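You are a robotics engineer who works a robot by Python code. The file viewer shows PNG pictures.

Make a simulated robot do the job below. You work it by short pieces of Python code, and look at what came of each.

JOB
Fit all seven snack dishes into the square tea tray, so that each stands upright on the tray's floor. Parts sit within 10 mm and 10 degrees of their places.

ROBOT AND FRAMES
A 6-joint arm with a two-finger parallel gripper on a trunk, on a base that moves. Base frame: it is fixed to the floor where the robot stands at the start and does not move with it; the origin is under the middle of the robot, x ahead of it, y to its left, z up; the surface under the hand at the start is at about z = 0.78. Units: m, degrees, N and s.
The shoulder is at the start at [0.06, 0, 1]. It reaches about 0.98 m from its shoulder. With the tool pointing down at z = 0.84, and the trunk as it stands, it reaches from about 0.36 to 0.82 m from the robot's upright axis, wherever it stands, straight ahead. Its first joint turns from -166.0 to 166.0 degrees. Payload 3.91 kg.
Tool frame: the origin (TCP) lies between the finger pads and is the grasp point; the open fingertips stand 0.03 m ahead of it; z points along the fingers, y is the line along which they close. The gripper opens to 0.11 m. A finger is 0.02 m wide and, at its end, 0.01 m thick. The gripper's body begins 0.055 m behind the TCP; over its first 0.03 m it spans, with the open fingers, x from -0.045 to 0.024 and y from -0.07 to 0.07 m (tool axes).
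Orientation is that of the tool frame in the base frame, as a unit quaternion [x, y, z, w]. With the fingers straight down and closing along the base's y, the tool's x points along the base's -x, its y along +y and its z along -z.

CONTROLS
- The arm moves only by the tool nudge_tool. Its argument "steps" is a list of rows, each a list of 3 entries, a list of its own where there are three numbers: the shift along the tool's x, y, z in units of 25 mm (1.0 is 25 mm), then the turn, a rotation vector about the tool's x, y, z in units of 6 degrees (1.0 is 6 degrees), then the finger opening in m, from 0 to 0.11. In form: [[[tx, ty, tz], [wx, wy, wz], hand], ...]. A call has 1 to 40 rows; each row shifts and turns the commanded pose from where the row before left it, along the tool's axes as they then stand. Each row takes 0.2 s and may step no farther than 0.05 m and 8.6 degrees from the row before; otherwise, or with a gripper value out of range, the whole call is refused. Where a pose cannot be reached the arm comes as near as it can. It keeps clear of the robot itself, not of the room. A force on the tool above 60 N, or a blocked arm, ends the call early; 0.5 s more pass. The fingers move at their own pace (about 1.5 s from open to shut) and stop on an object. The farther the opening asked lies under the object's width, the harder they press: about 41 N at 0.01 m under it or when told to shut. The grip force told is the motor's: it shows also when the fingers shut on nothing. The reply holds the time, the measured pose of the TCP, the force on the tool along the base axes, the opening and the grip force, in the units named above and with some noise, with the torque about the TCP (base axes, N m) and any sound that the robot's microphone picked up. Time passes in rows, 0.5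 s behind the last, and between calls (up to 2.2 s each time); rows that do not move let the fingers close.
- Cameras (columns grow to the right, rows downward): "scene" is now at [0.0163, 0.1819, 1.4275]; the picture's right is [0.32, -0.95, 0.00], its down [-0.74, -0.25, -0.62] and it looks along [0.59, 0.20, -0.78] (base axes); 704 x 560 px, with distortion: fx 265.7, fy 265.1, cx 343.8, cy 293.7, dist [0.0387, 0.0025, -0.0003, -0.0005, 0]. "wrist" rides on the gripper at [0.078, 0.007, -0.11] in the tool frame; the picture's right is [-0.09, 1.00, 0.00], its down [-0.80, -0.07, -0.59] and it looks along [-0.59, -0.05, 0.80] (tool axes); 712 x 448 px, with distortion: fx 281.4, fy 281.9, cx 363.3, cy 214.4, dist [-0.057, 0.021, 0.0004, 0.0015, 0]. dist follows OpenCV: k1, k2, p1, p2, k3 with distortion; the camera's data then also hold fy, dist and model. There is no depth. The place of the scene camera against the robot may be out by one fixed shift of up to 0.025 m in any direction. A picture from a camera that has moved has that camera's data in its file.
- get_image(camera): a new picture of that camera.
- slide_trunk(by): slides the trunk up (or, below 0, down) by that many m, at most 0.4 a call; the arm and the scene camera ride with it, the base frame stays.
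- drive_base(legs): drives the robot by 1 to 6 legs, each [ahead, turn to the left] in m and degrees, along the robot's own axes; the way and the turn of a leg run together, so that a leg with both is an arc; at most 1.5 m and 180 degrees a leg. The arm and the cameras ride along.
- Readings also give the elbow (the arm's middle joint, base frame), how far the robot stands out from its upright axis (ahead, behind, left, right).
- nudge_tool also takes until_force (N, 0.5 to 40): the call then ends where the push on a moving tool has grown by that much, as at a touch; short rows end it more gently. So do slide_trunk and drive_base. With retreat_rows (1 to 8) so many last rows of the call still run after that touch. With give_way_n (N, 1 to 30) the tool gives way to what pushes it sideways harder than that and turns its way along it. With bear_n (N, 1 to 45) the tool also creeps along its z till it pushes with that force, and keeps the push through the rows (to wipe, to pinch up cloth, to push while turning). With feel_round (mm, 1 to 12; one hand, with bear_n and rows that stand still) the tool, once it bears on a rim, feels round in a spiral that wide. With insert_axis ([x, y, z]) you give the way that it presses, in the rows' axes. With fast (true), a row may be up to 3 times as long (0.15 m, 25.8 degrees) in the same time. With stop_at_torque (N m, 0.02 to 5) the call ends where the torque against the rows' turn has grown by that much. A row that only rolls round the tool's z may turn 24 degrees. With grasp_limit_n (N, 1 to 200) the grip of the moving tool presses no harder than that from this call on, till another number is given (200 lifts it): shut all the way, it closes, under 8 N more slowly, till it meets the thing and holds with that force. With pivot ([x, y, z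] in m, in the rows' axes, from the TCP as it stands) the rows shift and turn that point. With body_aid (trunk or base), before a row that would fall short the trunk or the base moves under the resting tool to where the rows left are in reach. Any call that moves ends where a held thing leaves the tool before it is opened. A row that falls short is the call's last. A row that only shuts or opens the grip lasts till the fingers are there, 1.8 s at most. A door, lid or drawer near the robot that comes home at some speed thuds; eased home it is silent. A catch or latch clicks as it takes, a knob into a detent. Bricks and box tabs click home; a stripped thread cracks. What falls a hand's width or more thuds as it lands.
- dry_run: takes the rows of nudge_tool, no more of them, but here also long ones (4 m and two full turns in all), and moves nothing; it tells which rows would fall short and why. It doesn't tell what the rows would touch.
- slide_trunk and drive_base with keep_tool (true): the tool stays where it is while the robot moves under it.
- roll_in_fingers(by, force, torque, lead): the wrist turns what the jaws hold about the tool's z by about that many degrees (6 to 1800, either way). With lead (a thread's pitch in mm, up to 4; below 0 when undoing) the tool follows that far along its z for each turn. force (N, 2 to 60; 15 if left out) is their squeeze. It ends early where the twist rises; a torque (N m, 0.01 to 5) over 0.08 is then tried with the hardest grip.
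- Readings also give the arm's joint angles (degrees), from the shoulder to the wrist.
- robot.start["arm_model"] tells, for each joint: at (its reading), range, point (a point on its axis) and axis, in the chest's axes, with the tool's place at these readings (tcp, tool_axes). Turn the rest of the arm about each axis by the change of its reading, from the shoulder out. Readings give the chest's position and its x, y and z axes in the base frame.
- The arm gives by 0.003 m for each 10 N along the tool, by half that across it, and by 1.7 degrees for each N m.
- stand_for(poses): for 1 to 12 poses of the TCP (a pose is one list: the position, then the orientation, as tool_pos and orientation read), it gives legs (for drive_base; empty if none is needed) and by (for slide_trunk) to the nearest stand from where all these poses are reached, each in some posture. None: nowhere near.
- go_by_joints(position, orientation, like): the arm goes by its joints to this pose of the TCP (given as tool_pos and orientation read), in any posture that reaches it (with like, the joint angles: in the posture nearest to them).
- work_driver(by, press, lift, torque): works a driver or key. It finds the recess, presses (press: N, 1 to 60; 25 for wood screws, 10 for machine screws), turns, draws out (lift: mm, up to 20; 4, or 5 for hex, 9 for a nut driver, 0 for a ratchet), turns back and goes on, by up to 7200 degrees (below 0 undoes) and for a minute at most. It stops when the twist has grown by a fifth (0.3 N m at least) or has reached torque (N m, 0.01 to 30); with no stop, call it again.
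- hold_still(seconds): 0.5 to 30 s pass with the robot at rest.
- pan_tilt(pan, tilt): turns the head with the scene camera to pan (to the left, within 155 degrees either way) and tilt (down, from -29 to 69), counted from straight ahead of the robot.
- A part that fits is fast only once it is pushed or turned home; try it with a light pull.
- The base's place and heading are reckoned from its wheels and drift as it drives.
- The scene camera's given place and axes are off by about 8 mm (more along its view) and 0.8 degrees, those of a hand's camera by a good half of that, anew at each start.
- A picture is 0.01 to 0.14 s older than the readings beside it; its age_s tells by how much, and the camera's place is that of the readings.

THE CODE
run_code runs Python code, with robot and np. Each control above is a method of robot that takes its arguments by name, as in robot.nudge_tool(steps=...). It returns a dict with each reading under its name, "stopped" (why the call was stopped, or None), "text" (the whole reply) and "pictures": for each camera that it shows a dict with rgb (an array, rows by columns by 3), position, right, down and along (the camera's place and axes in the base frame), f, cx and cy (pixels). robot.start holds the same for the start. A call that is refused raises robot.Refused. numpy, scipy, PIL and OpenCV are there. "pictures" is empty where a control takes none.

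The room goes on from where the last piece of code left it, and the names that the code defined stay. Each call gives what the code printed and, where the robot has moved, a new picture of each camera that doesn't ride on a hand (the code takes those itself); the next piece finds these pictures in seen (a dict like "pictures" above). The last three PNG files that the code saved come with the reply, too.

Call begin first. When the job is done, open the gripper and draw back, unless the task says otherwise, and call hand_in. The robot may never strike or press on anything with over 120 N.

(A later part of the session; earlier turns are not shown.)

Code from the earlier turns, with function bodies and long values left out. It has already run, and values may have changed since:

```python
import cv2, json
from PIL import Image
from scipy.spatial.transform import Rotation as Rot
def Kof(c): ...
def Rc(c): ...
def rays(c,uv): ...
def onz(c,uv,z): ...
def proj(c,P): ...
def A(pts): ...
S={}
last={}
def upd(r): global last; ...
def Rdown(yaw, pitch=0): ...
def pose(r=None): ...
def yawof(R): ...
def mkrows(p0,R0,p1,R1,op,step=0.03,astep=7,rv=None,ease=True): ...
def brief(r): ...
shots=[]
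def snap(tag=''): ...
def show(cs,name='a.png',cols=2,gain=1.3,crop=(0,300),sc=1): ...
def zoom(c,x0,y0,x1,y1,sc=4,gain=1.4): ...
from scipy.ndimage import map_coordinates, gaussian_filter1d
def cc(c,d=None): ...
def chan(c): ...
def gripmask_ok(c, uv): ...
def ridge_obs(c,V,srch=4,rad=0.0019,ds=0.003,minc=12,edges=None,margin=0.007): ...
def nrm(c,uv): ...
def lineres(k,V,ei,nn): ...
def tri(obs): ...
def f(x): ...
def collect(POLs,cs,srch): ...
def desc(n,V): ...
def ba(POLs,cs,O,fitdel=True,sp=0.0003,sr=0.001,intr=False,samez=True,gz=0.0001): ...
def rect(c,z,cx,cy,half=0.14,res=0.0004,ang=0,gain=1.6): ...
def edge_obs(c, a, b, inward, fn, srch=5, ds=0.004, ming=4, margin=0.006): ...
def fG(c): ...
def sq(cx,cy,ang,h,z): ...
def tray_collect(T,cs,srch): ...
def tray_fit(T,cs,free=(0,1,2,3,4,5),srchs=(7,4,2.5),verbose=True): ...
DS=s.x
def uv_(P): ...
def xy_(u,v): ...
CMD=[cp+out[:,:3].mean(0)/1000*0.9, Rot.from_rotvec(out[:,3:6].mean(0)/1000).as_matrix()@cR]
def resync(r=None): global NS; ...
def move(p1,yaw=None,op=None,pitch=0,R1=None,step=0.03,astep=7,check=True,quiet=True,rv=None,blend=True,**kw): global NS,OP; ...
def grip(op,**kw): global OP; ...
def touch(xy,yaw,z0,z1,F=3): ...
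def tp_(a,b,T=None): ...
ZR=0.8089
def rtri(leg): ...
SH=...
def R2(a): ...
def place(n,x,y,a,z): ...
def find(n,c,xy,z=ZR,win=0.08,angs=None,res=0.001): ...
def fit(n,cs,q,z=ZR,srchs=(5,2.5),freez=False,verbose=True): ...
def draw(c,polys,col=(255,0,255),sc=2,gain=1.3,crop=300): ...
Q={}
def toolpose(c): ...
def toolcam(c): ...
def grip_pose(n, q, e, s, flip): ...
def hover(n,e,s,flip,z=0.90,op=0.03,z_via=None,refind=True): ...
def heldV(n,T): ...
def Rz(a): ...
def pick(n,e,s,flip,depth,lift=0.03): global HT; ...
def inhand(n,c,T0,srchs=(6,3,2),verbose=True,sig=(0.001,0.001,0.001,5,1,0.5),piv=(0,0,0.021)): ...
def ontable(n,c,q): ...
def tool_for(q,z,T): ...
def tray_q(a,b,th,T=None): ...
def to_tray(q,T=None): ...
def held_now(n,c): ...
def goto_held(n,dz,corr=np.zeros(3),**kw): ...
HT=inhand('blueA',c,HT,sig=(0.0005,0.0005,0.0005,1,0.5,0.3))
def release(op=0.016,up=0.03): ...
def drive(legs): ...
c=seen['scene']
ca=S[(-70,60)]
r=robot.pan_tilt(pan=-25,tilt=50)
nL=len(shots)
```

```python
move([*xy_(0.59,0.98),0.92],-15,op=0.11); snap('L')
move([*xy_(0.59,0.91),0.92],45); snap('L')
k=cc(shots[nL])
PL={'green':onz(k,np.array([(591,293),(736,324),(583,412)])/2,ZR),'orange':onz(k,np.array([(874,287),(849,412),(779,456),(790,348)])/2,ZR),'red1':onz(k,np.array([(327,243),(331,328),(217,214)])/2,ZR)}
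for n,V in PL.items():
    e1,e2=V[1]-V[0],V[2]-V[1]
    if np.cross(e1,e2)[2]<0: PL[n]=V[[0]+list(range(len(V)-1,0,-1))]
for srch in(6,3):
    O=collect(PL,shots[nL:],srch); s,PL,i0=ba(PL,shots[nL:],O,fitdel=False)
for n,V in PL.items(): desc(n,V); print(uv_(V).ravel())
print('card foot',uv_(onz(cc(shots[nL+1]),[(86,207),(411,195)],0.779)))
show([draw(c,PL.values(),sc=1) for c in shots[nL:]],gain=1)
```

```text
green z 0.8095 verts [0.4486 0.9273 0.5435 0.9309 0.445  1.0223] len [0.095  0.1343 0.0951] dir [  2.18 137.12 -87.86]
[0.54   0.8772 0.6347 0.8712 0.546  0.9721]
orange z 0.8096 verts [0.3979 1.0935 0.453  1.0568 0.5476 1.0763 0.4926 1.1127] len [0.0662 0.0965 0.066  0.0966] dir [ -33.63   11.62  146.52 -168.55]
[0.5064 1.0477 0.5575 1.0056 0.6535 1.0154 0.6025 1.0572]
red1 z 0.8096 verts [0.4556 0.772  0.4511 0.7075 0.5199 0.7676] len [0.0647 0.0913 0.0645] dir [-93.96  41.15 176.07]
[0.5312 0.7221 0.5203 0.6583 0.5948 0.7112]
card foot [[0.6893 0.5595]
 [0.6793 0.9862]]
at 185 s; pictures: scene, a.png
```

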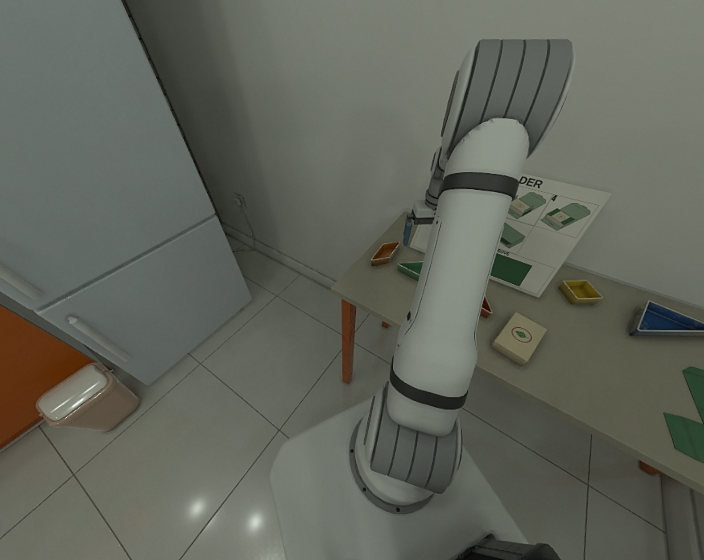

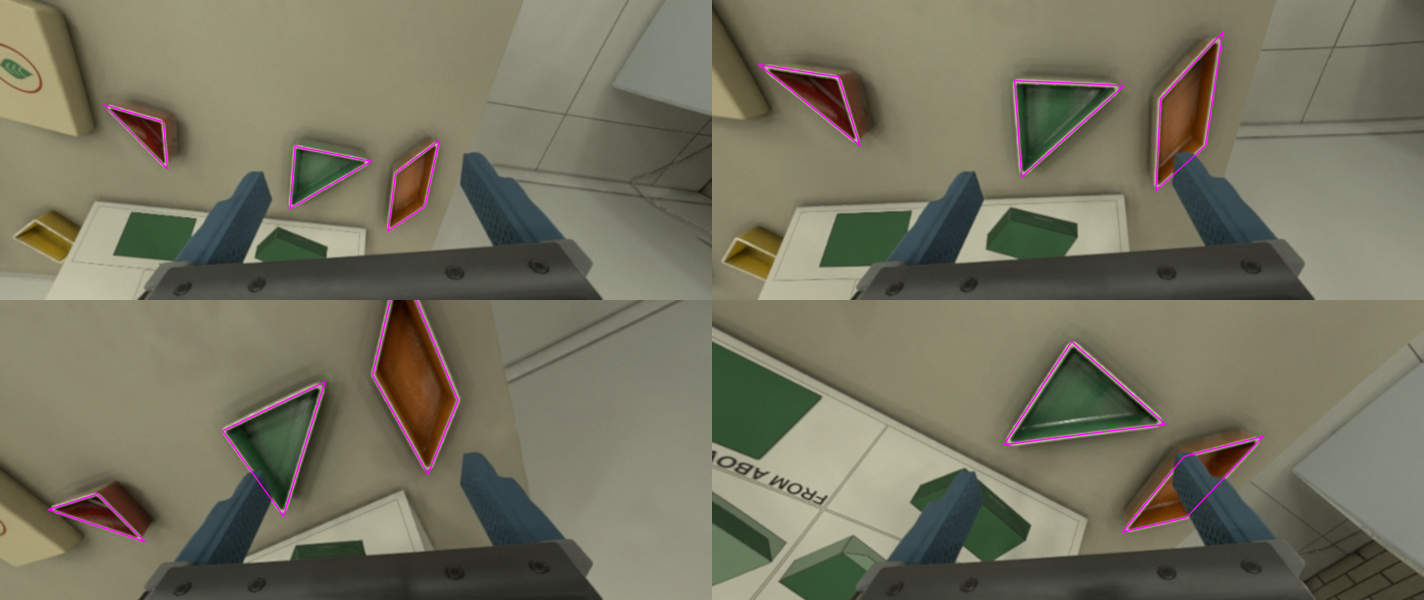

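```python
w_=0.0661/np.sqrt(2); V=np.array([[0,0],[0.0965,0],[0.0965-w_,w_],[-w_,w_]]); SH['orange']=V-V.mean(0)
ZR=0.8093; ZT=ZR+0.0098
Q['green']=fit('green',shots[nL:],np.r_[PL['green'].mean(0)[:2],2.2],z=ZR)
Q['orange']=fit('orange',shots[nL:],np.r_[PL['orange'].mean(0)[:2],11.6],z=ZR)
Q['red1']=fit('red1',shots[nL:],np.r_[PL['red1'].mean(0)[:2],-94],z=ZR)
DRAFT=4.6
def grip6(n,q,e,s,flip,depth,tilt=None):
    tilt=DRAFT if tilt is None else tilt
    V=place(n,*q); a,b=V[e],V[(e+1)%len(V)]; d=(b-a)/np.linalg.norm(b-a)
    yaw=np.degrees(np.arctan2(d[1],d[0]))+180*flip
    R=Rot.from_rotvec(d*np.radians(tilt)).as_matrix()@Rdown(yaw)
    nin=np.cross([0,0,1],d); assert R[:,2]@nin>=0
    rim=a+d*s+[0,0,0.001]
    return rim-R[:,2]*(0.03-depth),R
def hover(n,e,s,flip,depth,back=0.07,op=0.026,win=0.05):
    p_,R_=grip6(n,Q[n],e,s,flip,depth)
    move(p_-R_[:,2]*back,R1=R_,op=op); c=snap('hover '+n)
    q,scr=find(n,c,Q[n][:2],z=ZR,win=win,angs=Q[n][2]+np.arange(-30,31,2.)); print('found',q,scr)
    q=fit(n,[c],q,z=ZR); dq=q-Q[n]; print('shift',dq); Q[n]=q
    Image.fromarray(draw(c,[place(n,*q)])).save('b.png')
    return np.linalg.norm(dq[:2])<0.006 and abs(dq[2])<3 and scr>15
def pick(n,e,s,flip,depth,lift=0.03):
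    global HT
    p_,R_=grip6(n,Q[n],e,s,flip,depth)
    move(p_-R_[:,2]*(depth+0.008),R1=R_,step=0.015,blend=False)
    c=snap('pre0'); q=fit(n,[c],Q[n],z=ZR)
    if np.linalg.norm(q[:2]-Q[n][:2])>0.004: raise RuntimeError('moved')
    r=move(p_,R1=R_,step=0.004,until_force=4,blend=False)
    if r['stopped']: raise RuntimeError('touched')
    c0=snap('pre'); q,T0=ontable2(n,c0,q)
    T0=inhand(n,c0,T0,sig=(0.002,0.002,0.0015,0.2,0.2,1))
    wall=(heldV(n,T0)[e]+(heldV(n,T0)[(e+1)%len(SH[n])]-heldV(n,T0)[e])*s/np.linalg.norm(SH[n][(e+1)%len(SH[n])]-SH[n][e])); print('wall point in tool',wall)
    if abs(wall[1])>0.0008: 
        move(CMD[0]+CMD[1][:,1]*wall[1],blend=False); T0=(T0[0],T0[1]-[0,wall[1],0])
    r=grip(0.0); r=upd(robot.hold_still(seconds=0.5)); brief(r)
    r=move(CMD[0]+[0,0,lift],step=0.006,blend=False); r=upd(robot.hold_still(seconds=1)); brief(r); print('mean force',r['mean force'],r['moment'])
    c2=snap('lifted'); HT=inhand(n,c2,T0,sig=(0.0005,0.001,0.0005,1.5,0.7,0.7),piv=(0,0,0.03-depth/2))
    show([draw(toolcam(c0),[heldV(n,T0)]),draw(toolcam(c2),[heldV(n,HT)])],cols=1,gain=1)
def ontable2(n,c,q):
    q=fit(n,[c],q,z=ZR); pt,Rt=toolpose(c)
    return q,(Rt.T@Rz(q[2]),Rt.T@(np.r_[q[:2],q[3]]-pt))
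if hover('green',0,0.032,0,0.012): pick('green',0,0.032,0,0.012)
```

```text
green [0.479  0.9601 2.1165 0.8093] pts [149 244 164] med|res| 0.29 edge res [0.33, -0.1, -0.01]
orange [ 0.4728  1.085  11.6802  0.8093] pts [164  95 133  98] med|res| 0.53 edge res [0.44, -0.01, -0.27, 0.07]
red1 [  0.4756   0.7485 -93.8779   0.8093] pts [ 77 116  76] med|res| 0.17 edge res [0.11, -0.0, 0.04]
found [0.48   0.9601 2.1165] 32.6187
green [0.4803 0.9601 2.2238 0.8093] pts [41 49 41] med|res| 0.18 edge res [-0.18, -0.23, -0.16]
shift [ 0.0012 -0.0001  0.1073  0.    ]
green [0.4805 0.961  2.1767 0.8093] pts [41 33 40] med|res| 0.11 edge res [-0.07, -0.15, -0.07]
green [0.4792 0.9596 2.1825 0.8093] pts [31  7 41] med|res| 0.11 edge res [-0.02, -0.18, -0.04]
in hand: d(mm) [-0.07 -0.    0.25] d(deg) [-0.03  0.02  0.  ] pts [63 23 79] res [-0.0, -0.0, -0.02] med 0.09 t [0.0014 0.0309 0.0218] up [ 0.0056  0.0808 -0.9967] yaw 179.95
wall point in tool [ 0.001  -0.0007  0.0192]
tcp [0.4816 0.9288 0.8291] yaw 2.19 z-axis [-0.0075  0.0798 -0.9968] F [0.5, 0.8, 0.1] op 0.0033 ff 41.1 j [45.5, 37.0, 0.0, 104.0, 7.2, 38.0, 13.6] stopped: None
tcp [0.4822 0.9279 0.8587] yaw 2.19 z-axis [-0.0075  0.0798 -0.9968] F [0.4, 0.4, -0.9] op 0.0033 ff 41.2 j [45.5, 34.0, 0.0, 103.4, 6.7, 41.5, 14.3] stopped: None
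mean force [0.16, 0.01, -0.99] [-0.04, -0.01, -0.01]
in hand: d(mm) [ 0.84 -0.15 -0.96] d(deg) [ 0.2  -1.08  1.4 ] pts [35 35 79] res [0.65, 0.24, 0.25] med 0.63 t [0.0015 0.0308 0.0209] up [ 0.0224  0.0847 -0.9962] yaw -178.65
at 197 s; pictures: scene, b.png, a.png
```

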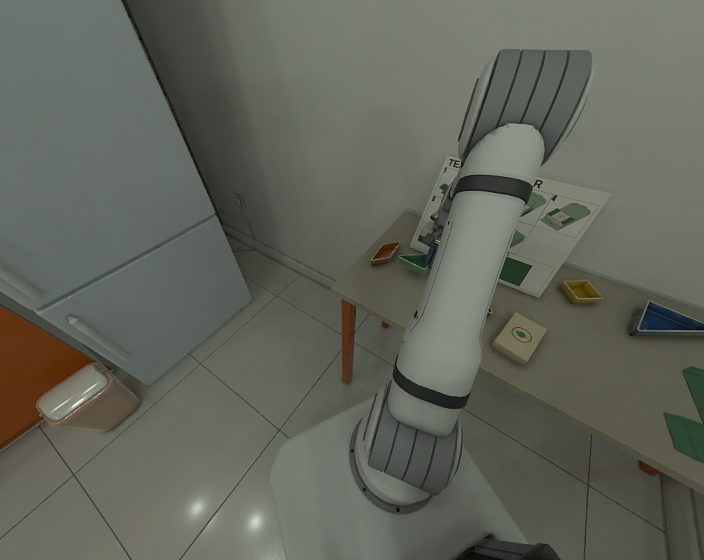

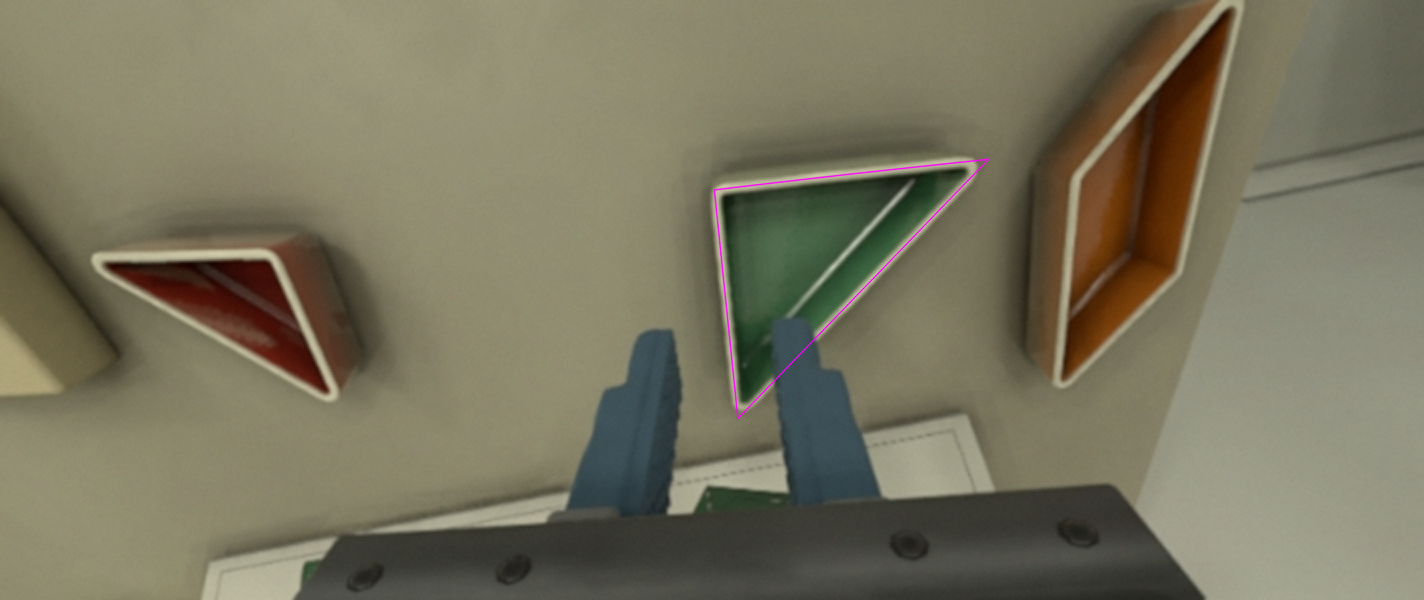

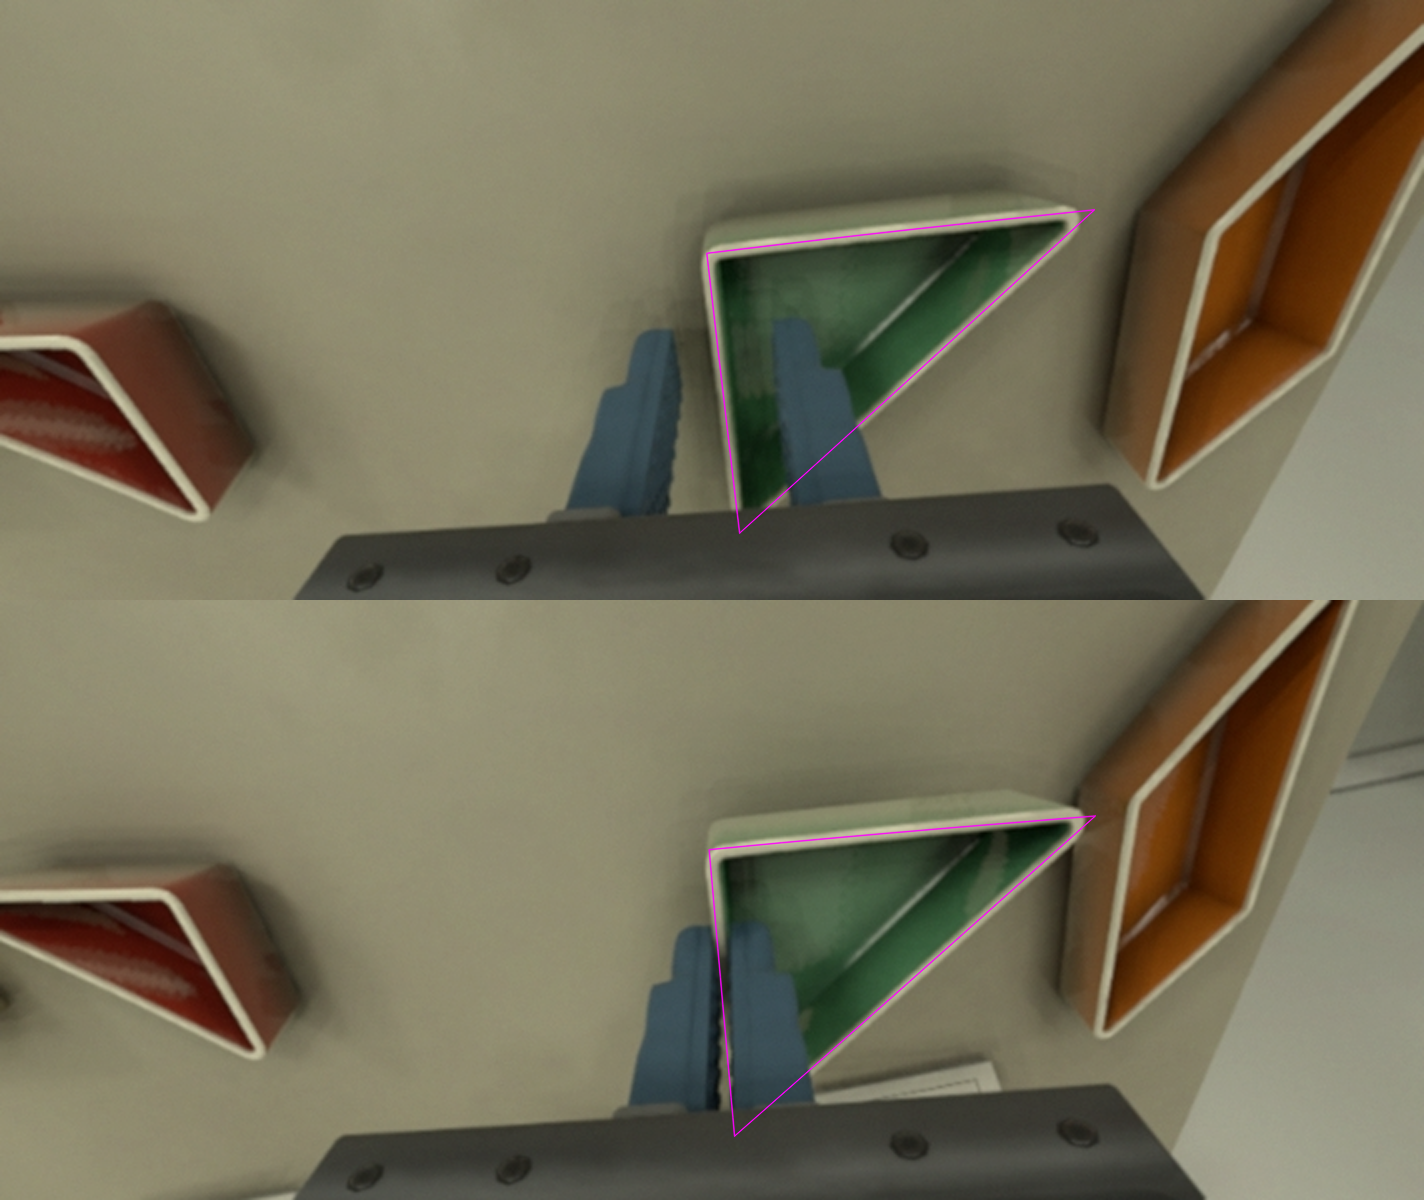

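```python
def fmask(c):
    key=round(c['op'],3)
    if key not in FM:
        k=cc(toolcam(c)); m=np.zeros((448,712),np.uint8); o=c['op']/2
        for sg in(1,-1):
            for (z0,z1,th) in[(0.005,0.03,0.0105),(-0.06,0.008,0.0145)]:
                P=[[x,sg*y,z] for x in(-0.0105,0.0105) for y in(o-0.0005,o+th) for z in(z0,z1)]
                cv2.fillConvexPoly(m,cv2.convexHull(np.round(proj(k,P)).astype(np.int32)),1)
        FM[key]=cv2.dilate(m,np.ones((3,3),np.uint8))
    return FM[key]
FM={}
HWE=0.00175
def ridge_obs(c,V,srch=4,rad=None,ds=0.003,minc=8,edges=None,margin=0.008,mode='auto',occl=None):
    rad=HWE
    k=cc(c); I=chan(c); out=[]; n=len(V); fm=fmask(c)
    up=np.cross(V[1]-V[0],V[2]-V[1]); up/=np.linalg.norm(up); cen=V.mean(0)
    for i in (range(n) if edges is None else edges):
        a,b=V[i],V[(i+1)%n]; L=np.linalg.norm(b-a); e=(b-a)/L
        ma=margin+(0.005 if (V[i-1]-a)@e>0.3*np.linalg.norm(V[i-1]-a) else 0); mb=margin+(0.005 if (V[(i+2)%n]-b)@(-e)>0.3*np.linalg.norm(V[(i+2)%n]-b) else 0)
        ts=np.arange(ma,L-mb,ds)/L
        if len(ts)==0: continue
        P=a+ts[:,None]*(b-a); q=(P-k['position'])@Rc(k)
        P=P[(q[:,2]>0.03)&(np.abs(q[:,0]/q[:,2])<1.5)&(np.abs(q[:,1]/q[:,2])<1.0)]
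        if len(P)==0: continue
        uv=proj(k,P); t=proj(k,P+e*1e-4)-uv; t/=np.linalg.norm(t,axis=1)[:,None]; nr=np.c_[-t[:,1],t[:,0]]
        outw=np.cross(e,up); outw*=np.sign(outw@(a-cen))
        hw=((proj(k,P+outw*rad)-uv)*nr).sum(1); nr*=np.sign(hw)[:,None]; hw=np.abs(hw)
        for j in np.where(gripmask_ok(c,uv))[0]:
            h=hw[j]
            if h<1.0: continue
            chk=np.round(uv[j]+np.array([-h-2,0,h+1])[:,None]*nr[j]).astype(int); chk=np.clip(chk,0,[711,447])
            if fm[chk[:,1],chk[:,0]].any(): continue
            if occl is not None and occl[chk[:,1],chk[:,0]].any(): continue
            s=np.arange(-(srch+h+4),srch+h+4,0.25); pr=0
            for o in(-1,0,1):
                xy=uv[j]+o*t[j]+s[:,None]*nr[j]; pr=pr+map_coordinates(I,[xy[:,1],xy[:,0]],order=1,mode='nearest')/3
            g=gaussian_filter1d(pr,2.5,order=1)*4
            cs=s[np.abs(s)<=srch]; g1=np.interp(cs-h,s,g); sc=g1*np.interp(cs,s,pr)**2; m=np.argmax(sc)
            if g1[m]<minc: continue
            def pk(sg,x0,w):
                idx=np.where(np.abs(s-x0)<=w)[0]; ii=idx[np.argmax(sg[idx])]
                if ii in(idx[0],idx[-1]): return None,0
                y0,y1,y2=sg[ii-1:ii+2]; return s[ii]+0.125*(y0-y2)/(y0-2*y1+y2),y1
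            e1,a1=pk(g,cs[m]-h,1.5)
            if e1 is None: continue
            e2,a2=pk(-g,e1+2*h,1.25)
            wd=(e2-e1)/2/h*rad if (e2 is not None and a2>8) else np.nan
            out.append((i,*(uv[j]+nr[j]*(e1+h)),wd))
    return np.array(out).reshape(-1,4)
c0,c2=shots[-2:]
for c in shots[nL:nL+5]+[c0]:
    o=ridge_obs(c,place('green',*Q['green'])); print([round(np.nanmedian(o[o[:,0]==e,3])*1000,2) if np.isfinite(o[o[:,0]==e,3]).any() else None for e in range(3)])
q,T0=ontable2('green',c0,Q['green']); T0=inhand('green',c0,T0,sig=(0.002,0.002,0.0015,0.2,0.2,1))
HT=inhand('green',c2,T0,sig=(0.0005,0.001,0.0005,1.5,0.7,0.7),piv=(0,0,0.024))
HT2=inhand('green',c2,T0,sig=(0.001,0.001,0.001,2,2,2),piv=(0,0,0.024))
im=draw(toolcam(c2),[heldV('green',HT)],sc=4); im0=draw(toolcam(c0),[heldV('green',T0)],sc=4)
Image.fromarray(np.vstack([im0[350:1050,1200:2300],im[350:1050,1200:2300]])).save('a.png')
```

```text
[np.float64(1.89), np.float64(2.06), np.float64(2.0)]
[np.float64(1.63), np.float64(1.69), np.float64(1.68)]
[np.float64(1.59), np.float64(1.72), np.float64(1.73)]
[np.float64(1.68), np.float64(1.66), np.float64(1.65)]
[np.float64(1.67), np.float64(1.66), np.float64(1.63)]
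[np.float64(1.67), np.float64(1.65), np.float64(1.62)]
green [0.4791 0.9595 2.1568 0.8093] pts [35 33 37] med|res| 0.23 edge res [0.2, 0.2, 0.12]
in hand: d(mm) [ 0.15 -0.09 -0.69] d(deg) [-0.06 -0.03 -0.19] pts [69 65 74] res [0.04, -0.04, -0.02] med 0.21 t [0.0018 0.0307 0.0208] up [ 0.0068  0.0804 -0.9967] yaw 179.79
in hand: d(mm) [ 0.06  0.79 -0.03] d(deg) [-0.24 -0.52  0.4 ] pts [ 9 88 74] res [-0.05, -0.04, 0.04] med 0.11 t [0.0017 0.0315 0.0207] up [ 0.0152  0.0762 -0.997 ] yaw -179.80
in hand: d(mm) [ 0.06  0.73 -0.1 ] d(deg) [-0.13 -0.91  0.52] pts [ 9 88 74] res [-0.05, -0.01, -0.0] med 0.11 t [0.0016 0.0315 0.0207] up [ 0.0218  0.0783 -0.9967] yaw -179.68
at 197 s; pictures: a.png
```

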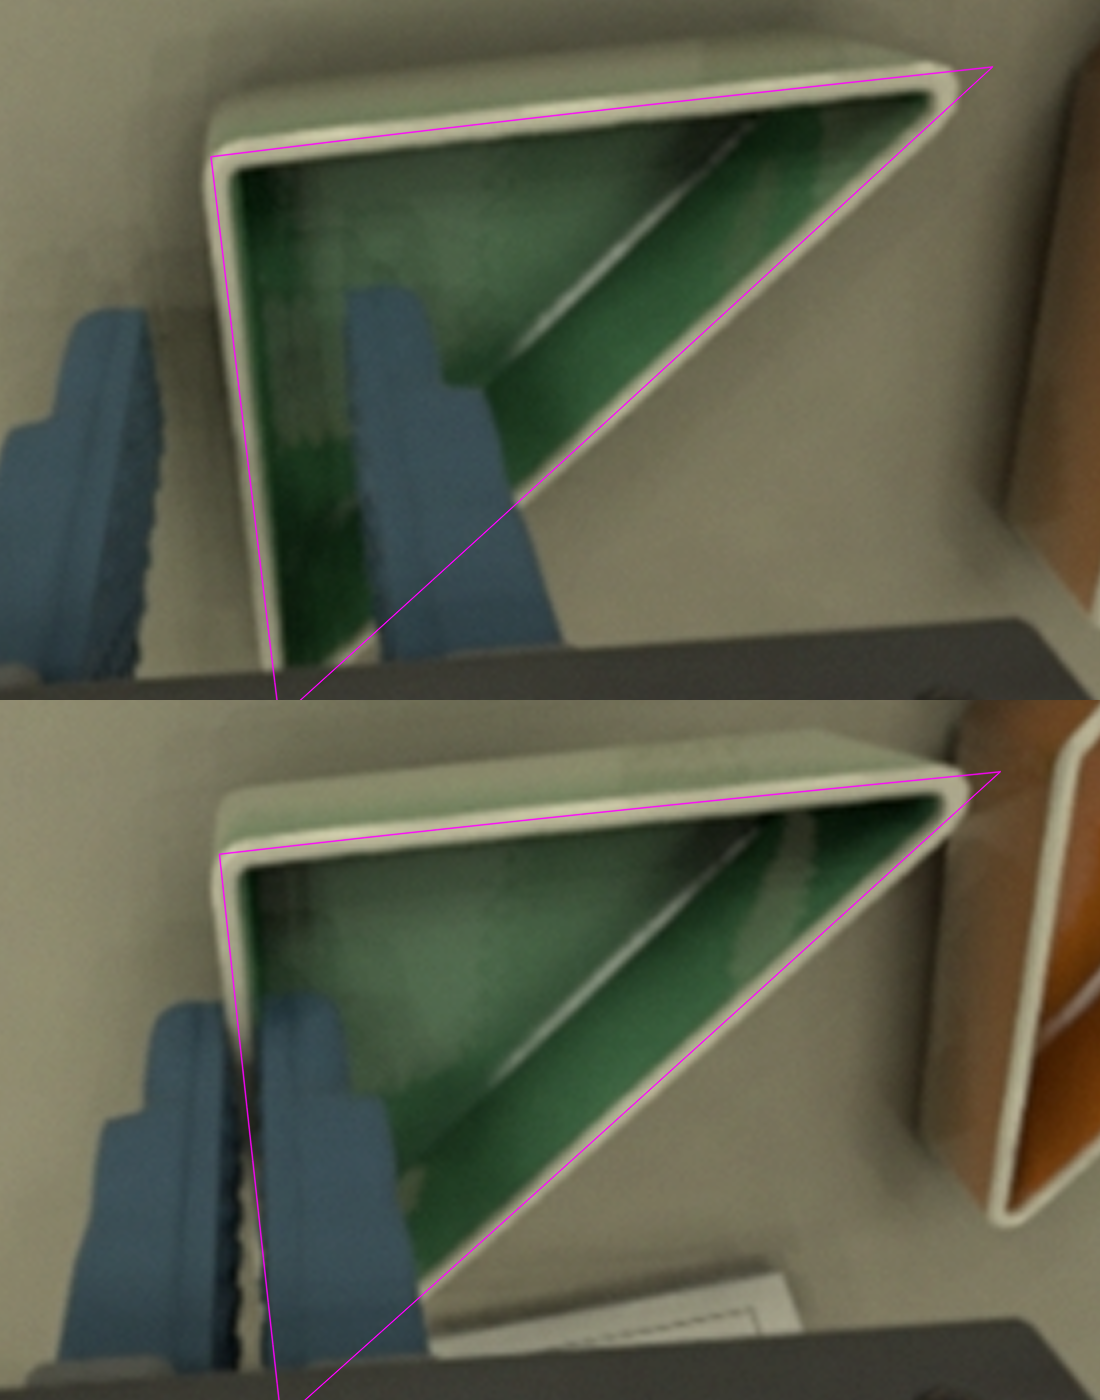

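```python
HWE=0.00165
move([*xy_(0.52,0.87),0.93],step=0.02)
STG={'green':np.r_[xy_(0.59,0.42),277.],'orange':np.r_[xy_(0.47,0.41),-83.]}
p1,R1=tool_for(STG['green'],ZR+0.09,HT); print(p1,uv_(p1),yawof(R1))
move([*xy_(0.52,0.55),0.93],R1=R1,step=0.025,astep=6)
move(p1,R1=R1,step=0.02,quiet=False); c=snap('stage')
HT=inhand('green',c,HT,sig=(0.0005,0.0005,0.0005,1,0.5,0.3))
Image.fromarray(draw(c,[place('green',*STG['green'],0.779),place('orange',*STG['orange'],0.779)])).save('a.png')
```

```text
[0.5121 0.4714 0.9175] [[0.5571 0.4172]] -82.7294915510284
tcp [0.5118 0.4707 0.9189] yaw -82.67 z-axis [ 0.0764  0.0233 -0.9968] F [0.6, 0.2, -1.2] op 0.0033 ff 41.3 j [92.9, 32.9, 0.0, 94.0, 3.9, 49.8, 54.1] stopped: None
in hand: d(mm) [-0.11  0.05 -0.02] d(deg) [ 0.07 -0.13  0.07] pts [ 9 88 74] res [-0.08, -0.03, -0.0] med 0.14 t [0.0015 0.0316 0.0207] up [ 0.0174  0.0774 -0.9968] yaw -179.73
at 206 s; pictures: scene, a.png
```

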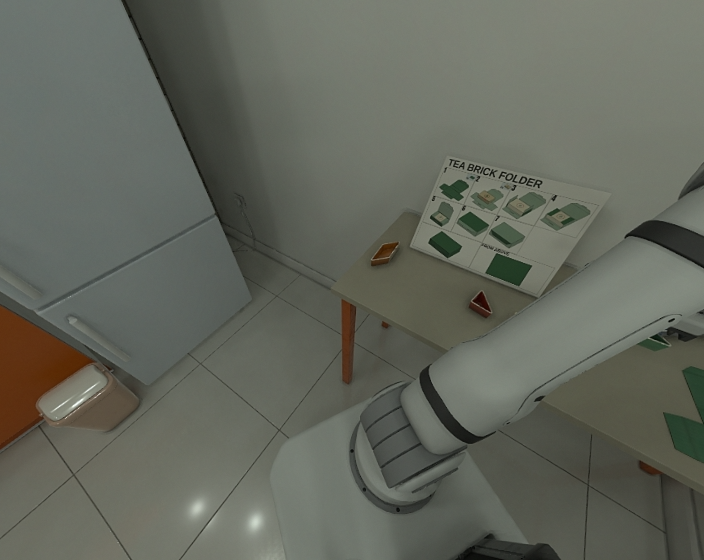

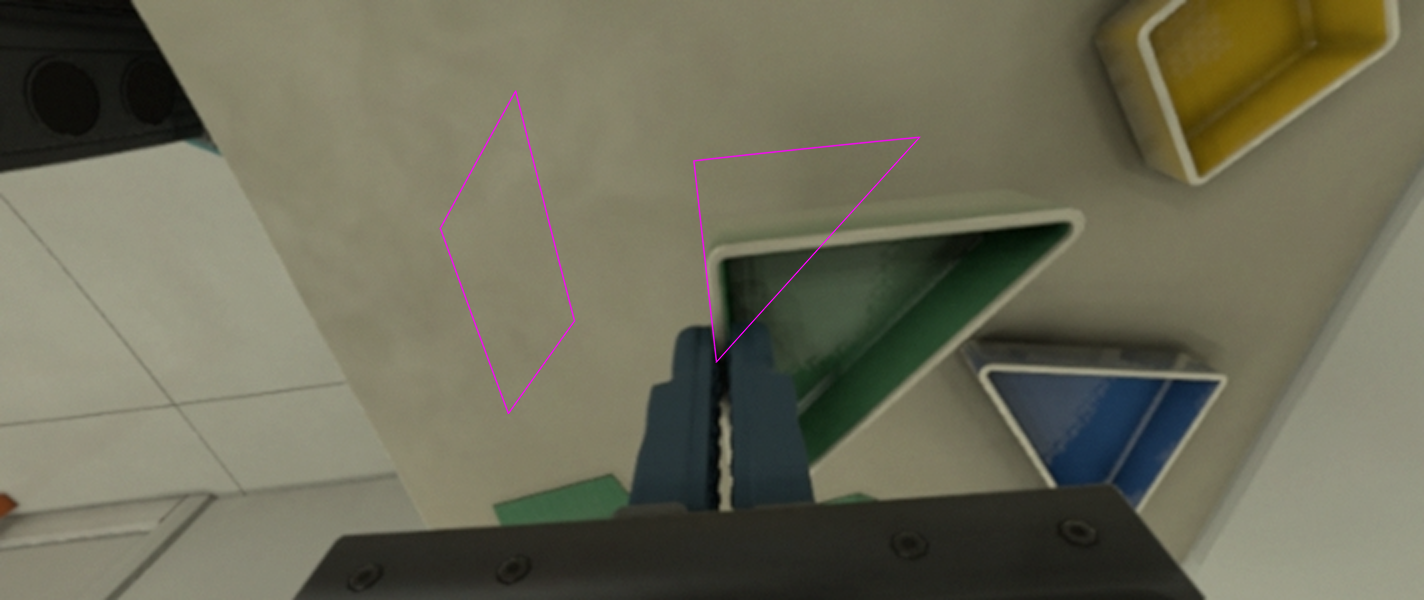

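```python
def setdown(n,q,z,start=0.008):
    p1,R1=tool_for(q,z+start,HT); move(p1,R1=R1,step=0.012,blend=False)
    p1,R1=tool_for(q,z-0.004,HT); r=move(p1,R1=R1,step=0.0012,until_force=2.5,blend=False)
    c=snap('down'); qq,zz,up=held_now(n,c); print('held at',qq,'dz',zz-z,up,last['mean force'])
    return r,zz-z
r,dz=setdown('green',STG['green'],ZR)
assert r['stopped'] and dz<0.003
move(CMD[0]-[0,0,0.0007],blend=False); release(op=0.02)
move(CMD[0]+[0,0,0.06]); c=snap('after')
Q['green']=fit('green',[c],STG['green'],z=ZR); print('error',Q['green'][:3]-STG['green'])
move([*xy_(0.50,0.75),0.95],-30,op=0.026)
if hover('orange',0,0.027,0,0.012): pick('orange',0,0.027,0,0.012)
```

```text
tcp [0.5122 0.4714 0.8284] yaw -82.67 z-axis [ 0.0766  0.0205 -0.9969] F [-1.0, 0.2, 0.2] op 0.0033 ff 41.1 j [92.9, 40.6, 0.0, 96.6, 4.7, 39.6, 53.1] stopped: stopped in row 10: the force on the tool changed by as much as was asked; the commanded pose now lies on the row's line, as far along as the tool got
held at [  0.5459   0.4778 276.8878] dz 0.0004366872993882831 [-0.0011  0.0054  1.    ] [-0.14, -0.75, -0.32]
green [  0.5435   0.4796 277.2859   0.8093] pts [37 40 37] med|res| 0.24 edge res [-0.19, -0.31, -0.14]
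error [-0.001   0.0022  0.2859]
found [ 0.4713  1.0845 11.6802] 29.252039
orange [ 0.4721  1.0841 11.6313  0.8093] pts [38  5 38 23] med|res| 0.12 edge res [-0.1, -0.47, -0.14, -0.03]
shift [-0.0007 -0.0009 -0.0489  0.    ]
orange [ 0.473   1.0854 11.3253  0.8093] pts [38  3 38 23] med|res| 0.17 edge res [0.24, 0.62, 0.15, 0.03]
orange [ 0.4723  1.0853 11.1614  0.8093] pts [33  0 38 23] med|res| 0.35 edge res [0.66, None, 0.34, 0.01]
in hand: d(mm) [-0.08 -0.28 -1.94] d(deg) [-0.03  0.05 -0.35] pts [63  0 76 46] res [0.09, None, 0.02, 0.03] med 0.16 t [0.002  0.0227 0.0209] up [ 0.0038  0.0796 -0.9968] yaw 179.99
wall point in tool [-0.0001 -0.0006  0.019 ]
tcp [0.48   1.0606 0.8309] yaw 11.61 z-axis [-0.02    0.0783 -0.9967] F [-0.4, 0.8, 0.8] op 0.003 ff 40.6 j [33.4, 43.4, 0.0, 90.7, 6.2, 44.5, 17.6] stopped: None
tcp [0.4796 1.0601 0.8601] yaw 11.50 z-axis [-0.0197  0.0764 -0.9969] F [-0.2, 0.7, -1.0] op 0.003 ff 40.3 j [33.4, 40.8, 0.0, 90.1, 5.8, 47.7, 18.1] stopped: None
mean force [0.07, 0.23, -0.95] [-0.03, -0.04, 0.02]
in hand: d(mm) [0.2  0.89 0.1 ] d(deg) [0.62 0.32 0.84] pts [ 3 23 76 46] res [-0.13, -0.02, 0.12, 0.01] med 0.17 t [0.0018 0.0236 0.0212] up [-0.003   0.0903 -0.9959] yaw -179.18
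at 232 s; pictures: scene, b.png, a.png
```

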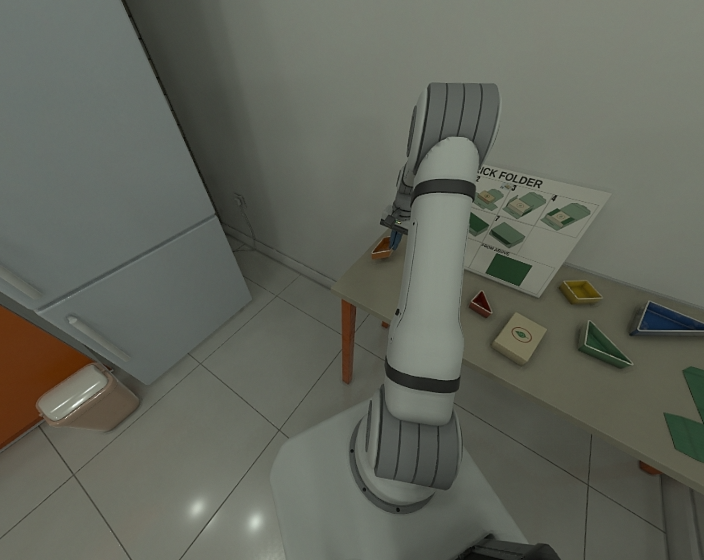

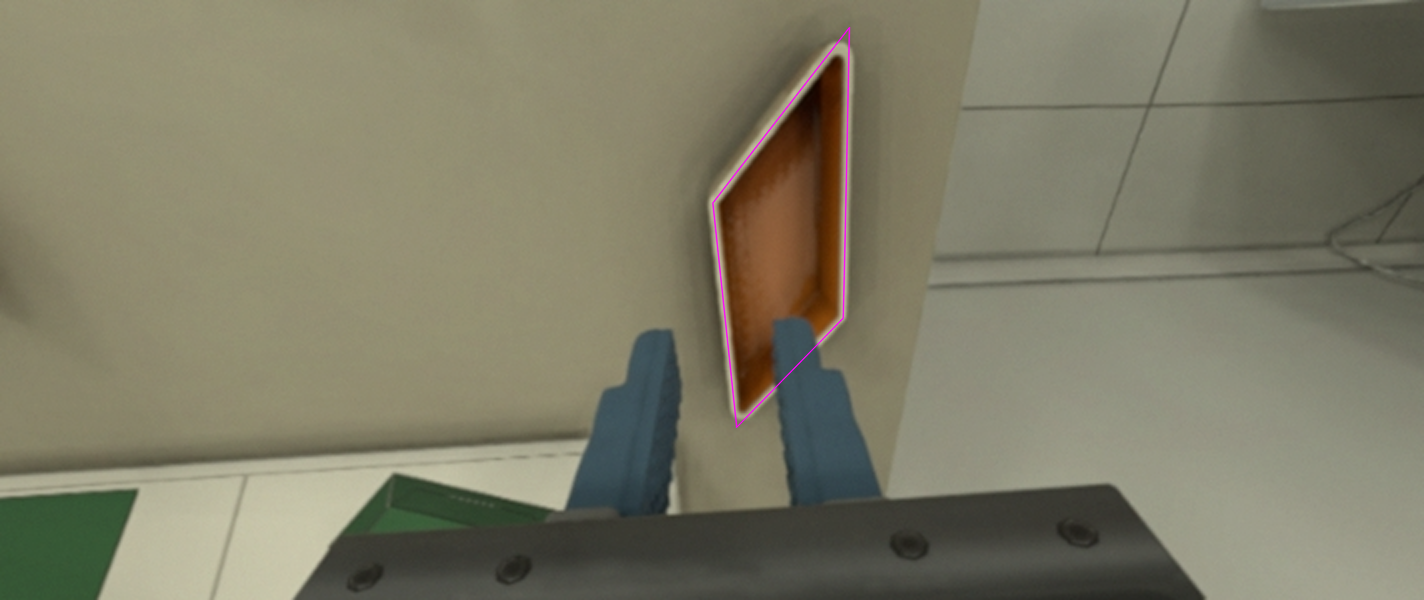

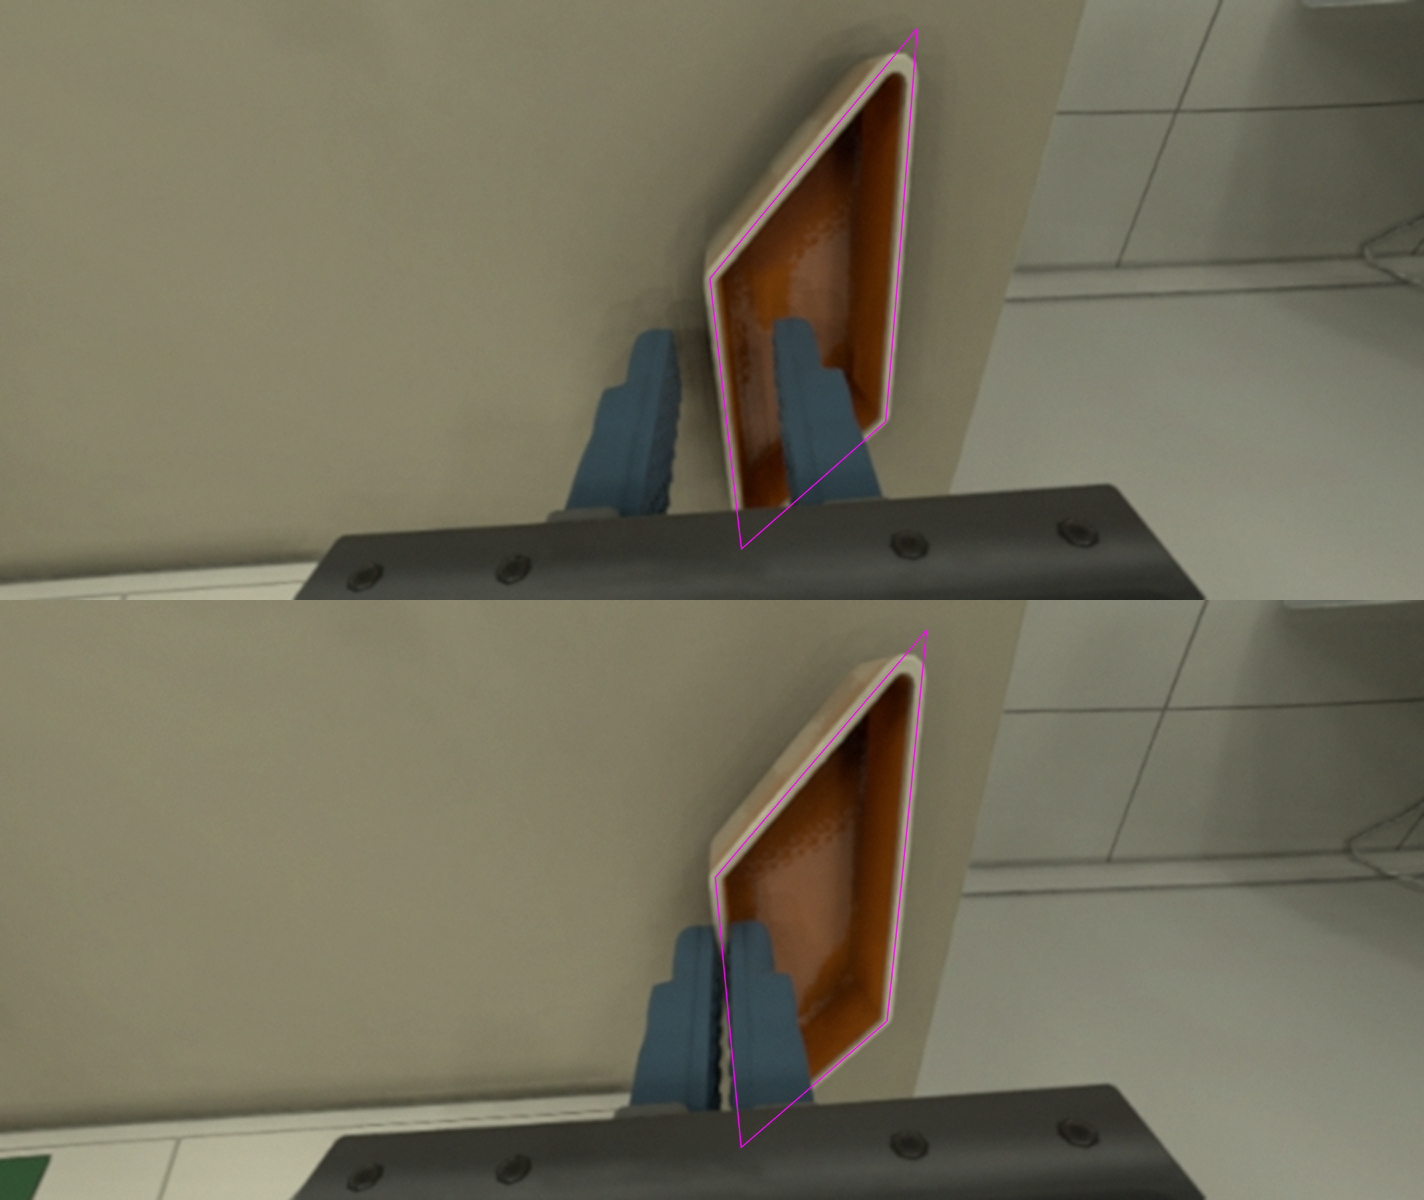

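```python
move([*xy_(0.52,0.98),0.93],step=0.02)
p1,R1=tool_for(STG['orange'],ZR+0.09,HT); print(p1,uv_(p1),yawof(R1))
move([*xy_(0.50,0.58),0.93],R1=R1,step=0.025,astep=6)
move(p1,R1=R1,step=0.02); c=snap('stage')
HT=inhand('orange',c,HT,sig=(0.0005,0.0005,0.0005,1,0.5,0.3))
r,dz=setdown('orange',STG['orange'],ZR)
assert r['stopped'] and dz<0.003
move(CMD[0]-[0,0,0.0007],blend=False)
c=snap('set'); inhand('orange',c,HT,sig=(0.002,0.002,0.001,0.5,0.5,2))
grip(0.02); c=snap('open'); inhand('orange',c,HT,sig=(0.002,0.002,0.001,0.5,0.5,2)); print(fit('orange',[c],STG['orange'],z=ZR)[:3]-STG['orange'])
move(CMD[0]-CMD[1][:,2]*0.03,step=0.005,blend=False); c=snap('up'); print(fit('orange',[c],STG['orange'],z=ZR)[:3]-STG['orange'])
move(CMD[0]+[0,0,0.06]); c=snap('after'); print(fit('orange',[c],STG['orange'],z=ZR)[:3]-STG['orange']); print(fit('green',[c],STG['green'],z=ZR)[:3]-STG['green'])
Q['orange']=fit('orange',shots[-3:],STG['orange'],z=ZR)
show([c],cols=1,sc=2)
```

```text
[0.4012 0.4502 0.9183] [[0.4447 0.4073]] -82.18920213844123
in hand: d(mm) [-0.46 -0.08  0.1 ] d(deg) [ 0.31 -0.33 -0.16] pts [ 3 23 75 46] res [-0.17, 0.06, -0.23, -0.0] med 0.20 t [0.0014 0.0235 0.0214] up [ 0.0029  0.0957 -0.9954] yaw -179.33
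tcp [0.402  0.4508 0.8299] yaw -82.37 z-axis [ 0.098   0.015  -0.9951] F [0.1, 0.0, 0.9] op 0.003 ff 40.9 j [101.2, 31.4, 0.0, 115.1, 8.1, 29.7, 41.2] stopped: stopped in row 10: the force on the tool changed by as much as was asked; the commanded pose now lies on the row's line, as far along as the tool got
held at [  0.4255   0.4566 276.8954] dz 0.002380932835779337 [-0.0043 -0.0019  1.    ] [0.08, 0.74, 0.94]
in hand: d(mm) [-0.15  0.08  0.28] d(deg) [-0.08 -0.14 -0.13] pts [ 2 23 76 46] res [-0.21, 0.02, -0.18, 0.04] med 0.18 t [0.0013 0.0236 0.0217] up [ 0.0055  0.0942 -0.9955] yaw -179.46
in hand: d(mm) [-0.85  1.04  0.19] d(deg) [ 0.03 -0.43 -0.21] pts [62  7 76 46] res [-0.02, 0.14, -0.14, 0.07] med 0.19 t [0.0007 0.0246 0.0216] up [ 0.0108  0.0961 -0.9953] yaw -179.54
orange [  0.4247   0.4562 -82.7465   0.8093] pts [31  3 38 23] med|res| 0.20 edge res [-0.02, 0.28, -0.09, 0.04]
[-0.0015  0.0008  0.2535]
orange [  0.4254   0.4547 -82.8511   0.8093] pts [38  2 38 23] med|res| 0.09 edge res [0.04, 0.73, 0.03, 0.02]
[-0.0008 -0.0007  0.1489]
orange [  0.4242   0.4551 -82.6574   0.8093] pts [38  5 38 23] med|res| 0.17 edge res [-0.16, -0.37, -0.18, -0.05]
[-0.002  -0.0003  0.3426]
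green [  0.5432   0.4787 277.2279   0.8093] pts [38 55 37] med|res| 0.15 edge res [-0.15, -0.16, -0.14]
[-0.0014  0.0013  0.2279]
orange [  0.4248   0.4561 -82.7633   0.8093] pts [107  11 114  69] med|res| 0.60 edge res [0.08, -0.08, -0.24, -0.19]
at 253 s; pictures: scene, a.png
```

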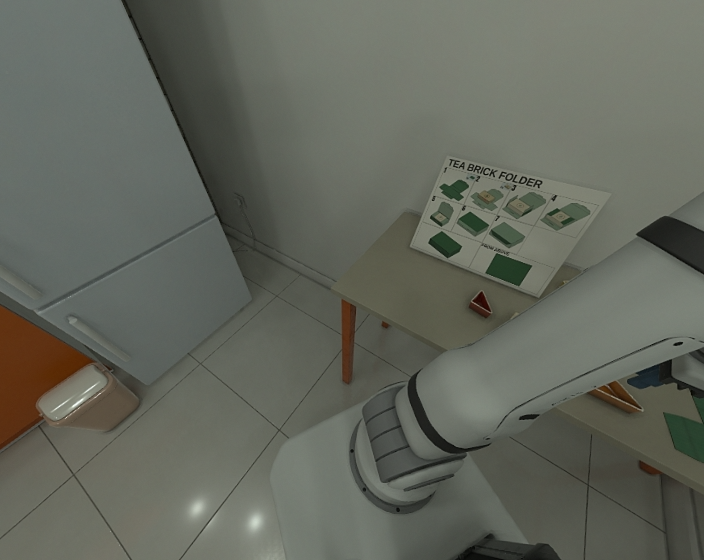

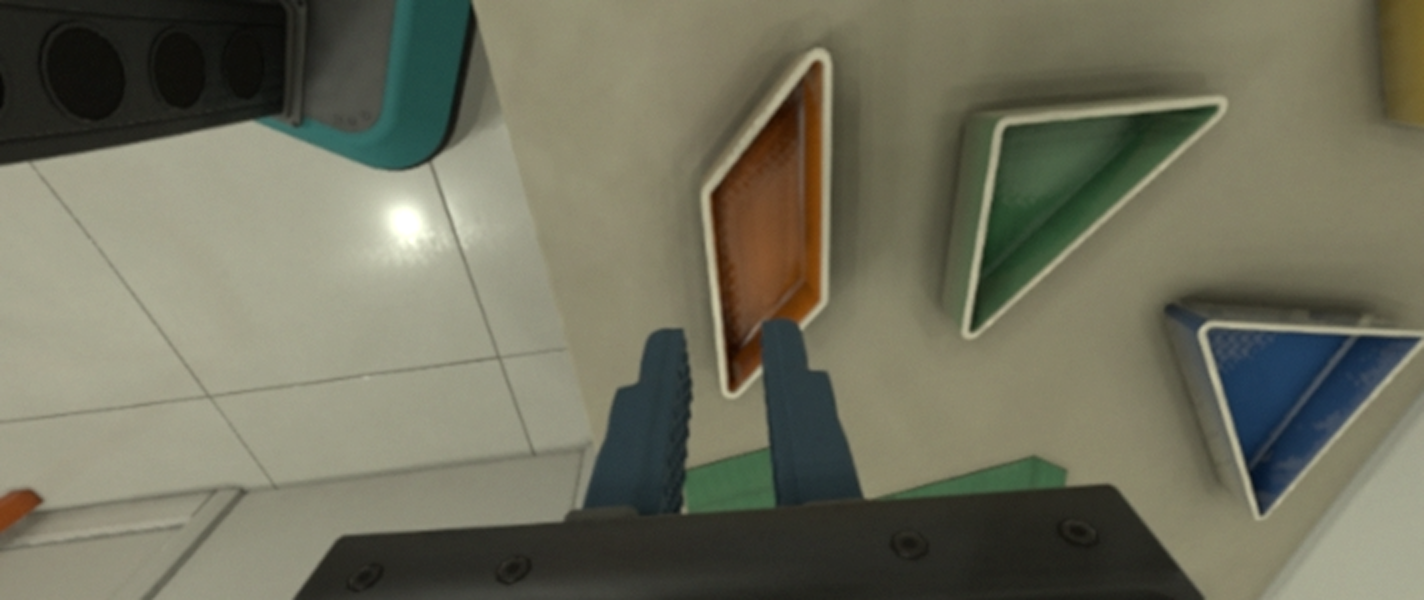

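```python
move(CMD[0]+[0,0,0.10])
move([*xy_(0.48,0.75),1.05],0)
ch=np.array(last['chest position']); ax=np.array(last['chest axes'])
move([*(ch+0.42*ax[0]+0.05*ax[1])[:2],1.05],66,quiet=False)
r=drive([[-0.55,0]])
if not r['stopped']: r=drive([[0,6.5-r['robot x, y, heading'][2]]])
print(uv_(np.array(r['chest position'])))
r=robot.pan_tilt(pan=10,tilt=45)
```

```text
tcp [0.0809 1.0669 1.051 ] yaw 66.33 z-axis [ 0.0072 -0.0001 -1.    ] F [0.1, 1.1, -1.1] op 0.0198 ff 0.1 j [-8.4, -2.5, 0.0, 121.4, -0.3, 61.1, 9.1] stopped: None
None [-0.2551, 0.1535, 66.3] [-0.255, 0.1535, 1.0001] [0.465, 0.26, 0.263, 0.263] 265.0
None [-0.2562, 0.1642, 5.5] [-0.2562, 0.1638, 0.9993] [0.466, 0.26, 0.263, 0.263] 268.6
[[-0.2383  0.1889]]
at 270 s; pictures: scene
```

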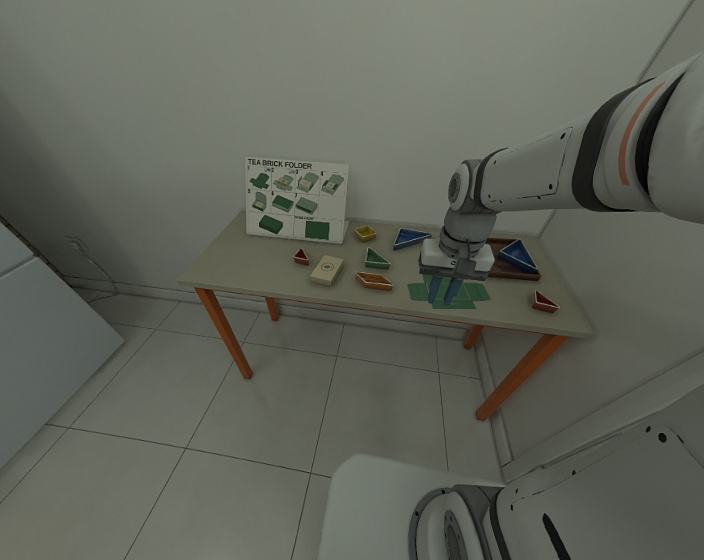

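```python
k=cc(seen['scene'],DS); e=onz(k,[(178,281),(598,333)],0.779); print(uv_(e))
ue=uv_(e)[:,0].mean(); u0=uv_(np.array(last['chest position']))[0,0]; d=ue-0.30-u0; print('drive',d)
r=drive([[float(min(d,0.33)),0]]); print(uv_(np.array(r['chest position'])))
r=robot.pan_tilt(pan=5,tilt=55); upd(robot.hold_still(seconds=0.5)); resync()
nT=len(shots)
move([*xy_(0.60,-0.03),1.03],5,op=0.11,quiet=False); c=snap('T')
show([c],cols=1,sc=2)
```

```text
[[ 0.3676  1.0603]
 [ 0.3724 -0.2756]]
drive 0.3083411604018127
None [0.0483, 0.1893, 6.0] [0.0472, 0.1882, 0.9993] [0.465, 0.26, 0.263, 0.263] 272.5
[[0.066  0.1825]]
tcp [0.6001 0.0323 1.0296] yaw 5.27 z-axis [-0.0001  0.002  -1.    ] F [-0.6, 0.0, -0.4] op 0.1098 ff 0.0 j [24.5, 19.5, 0.0, 96.6, 0.0, 63.9, -23.5] stopped: None
at 278 s; pictures: scene, a.png
```

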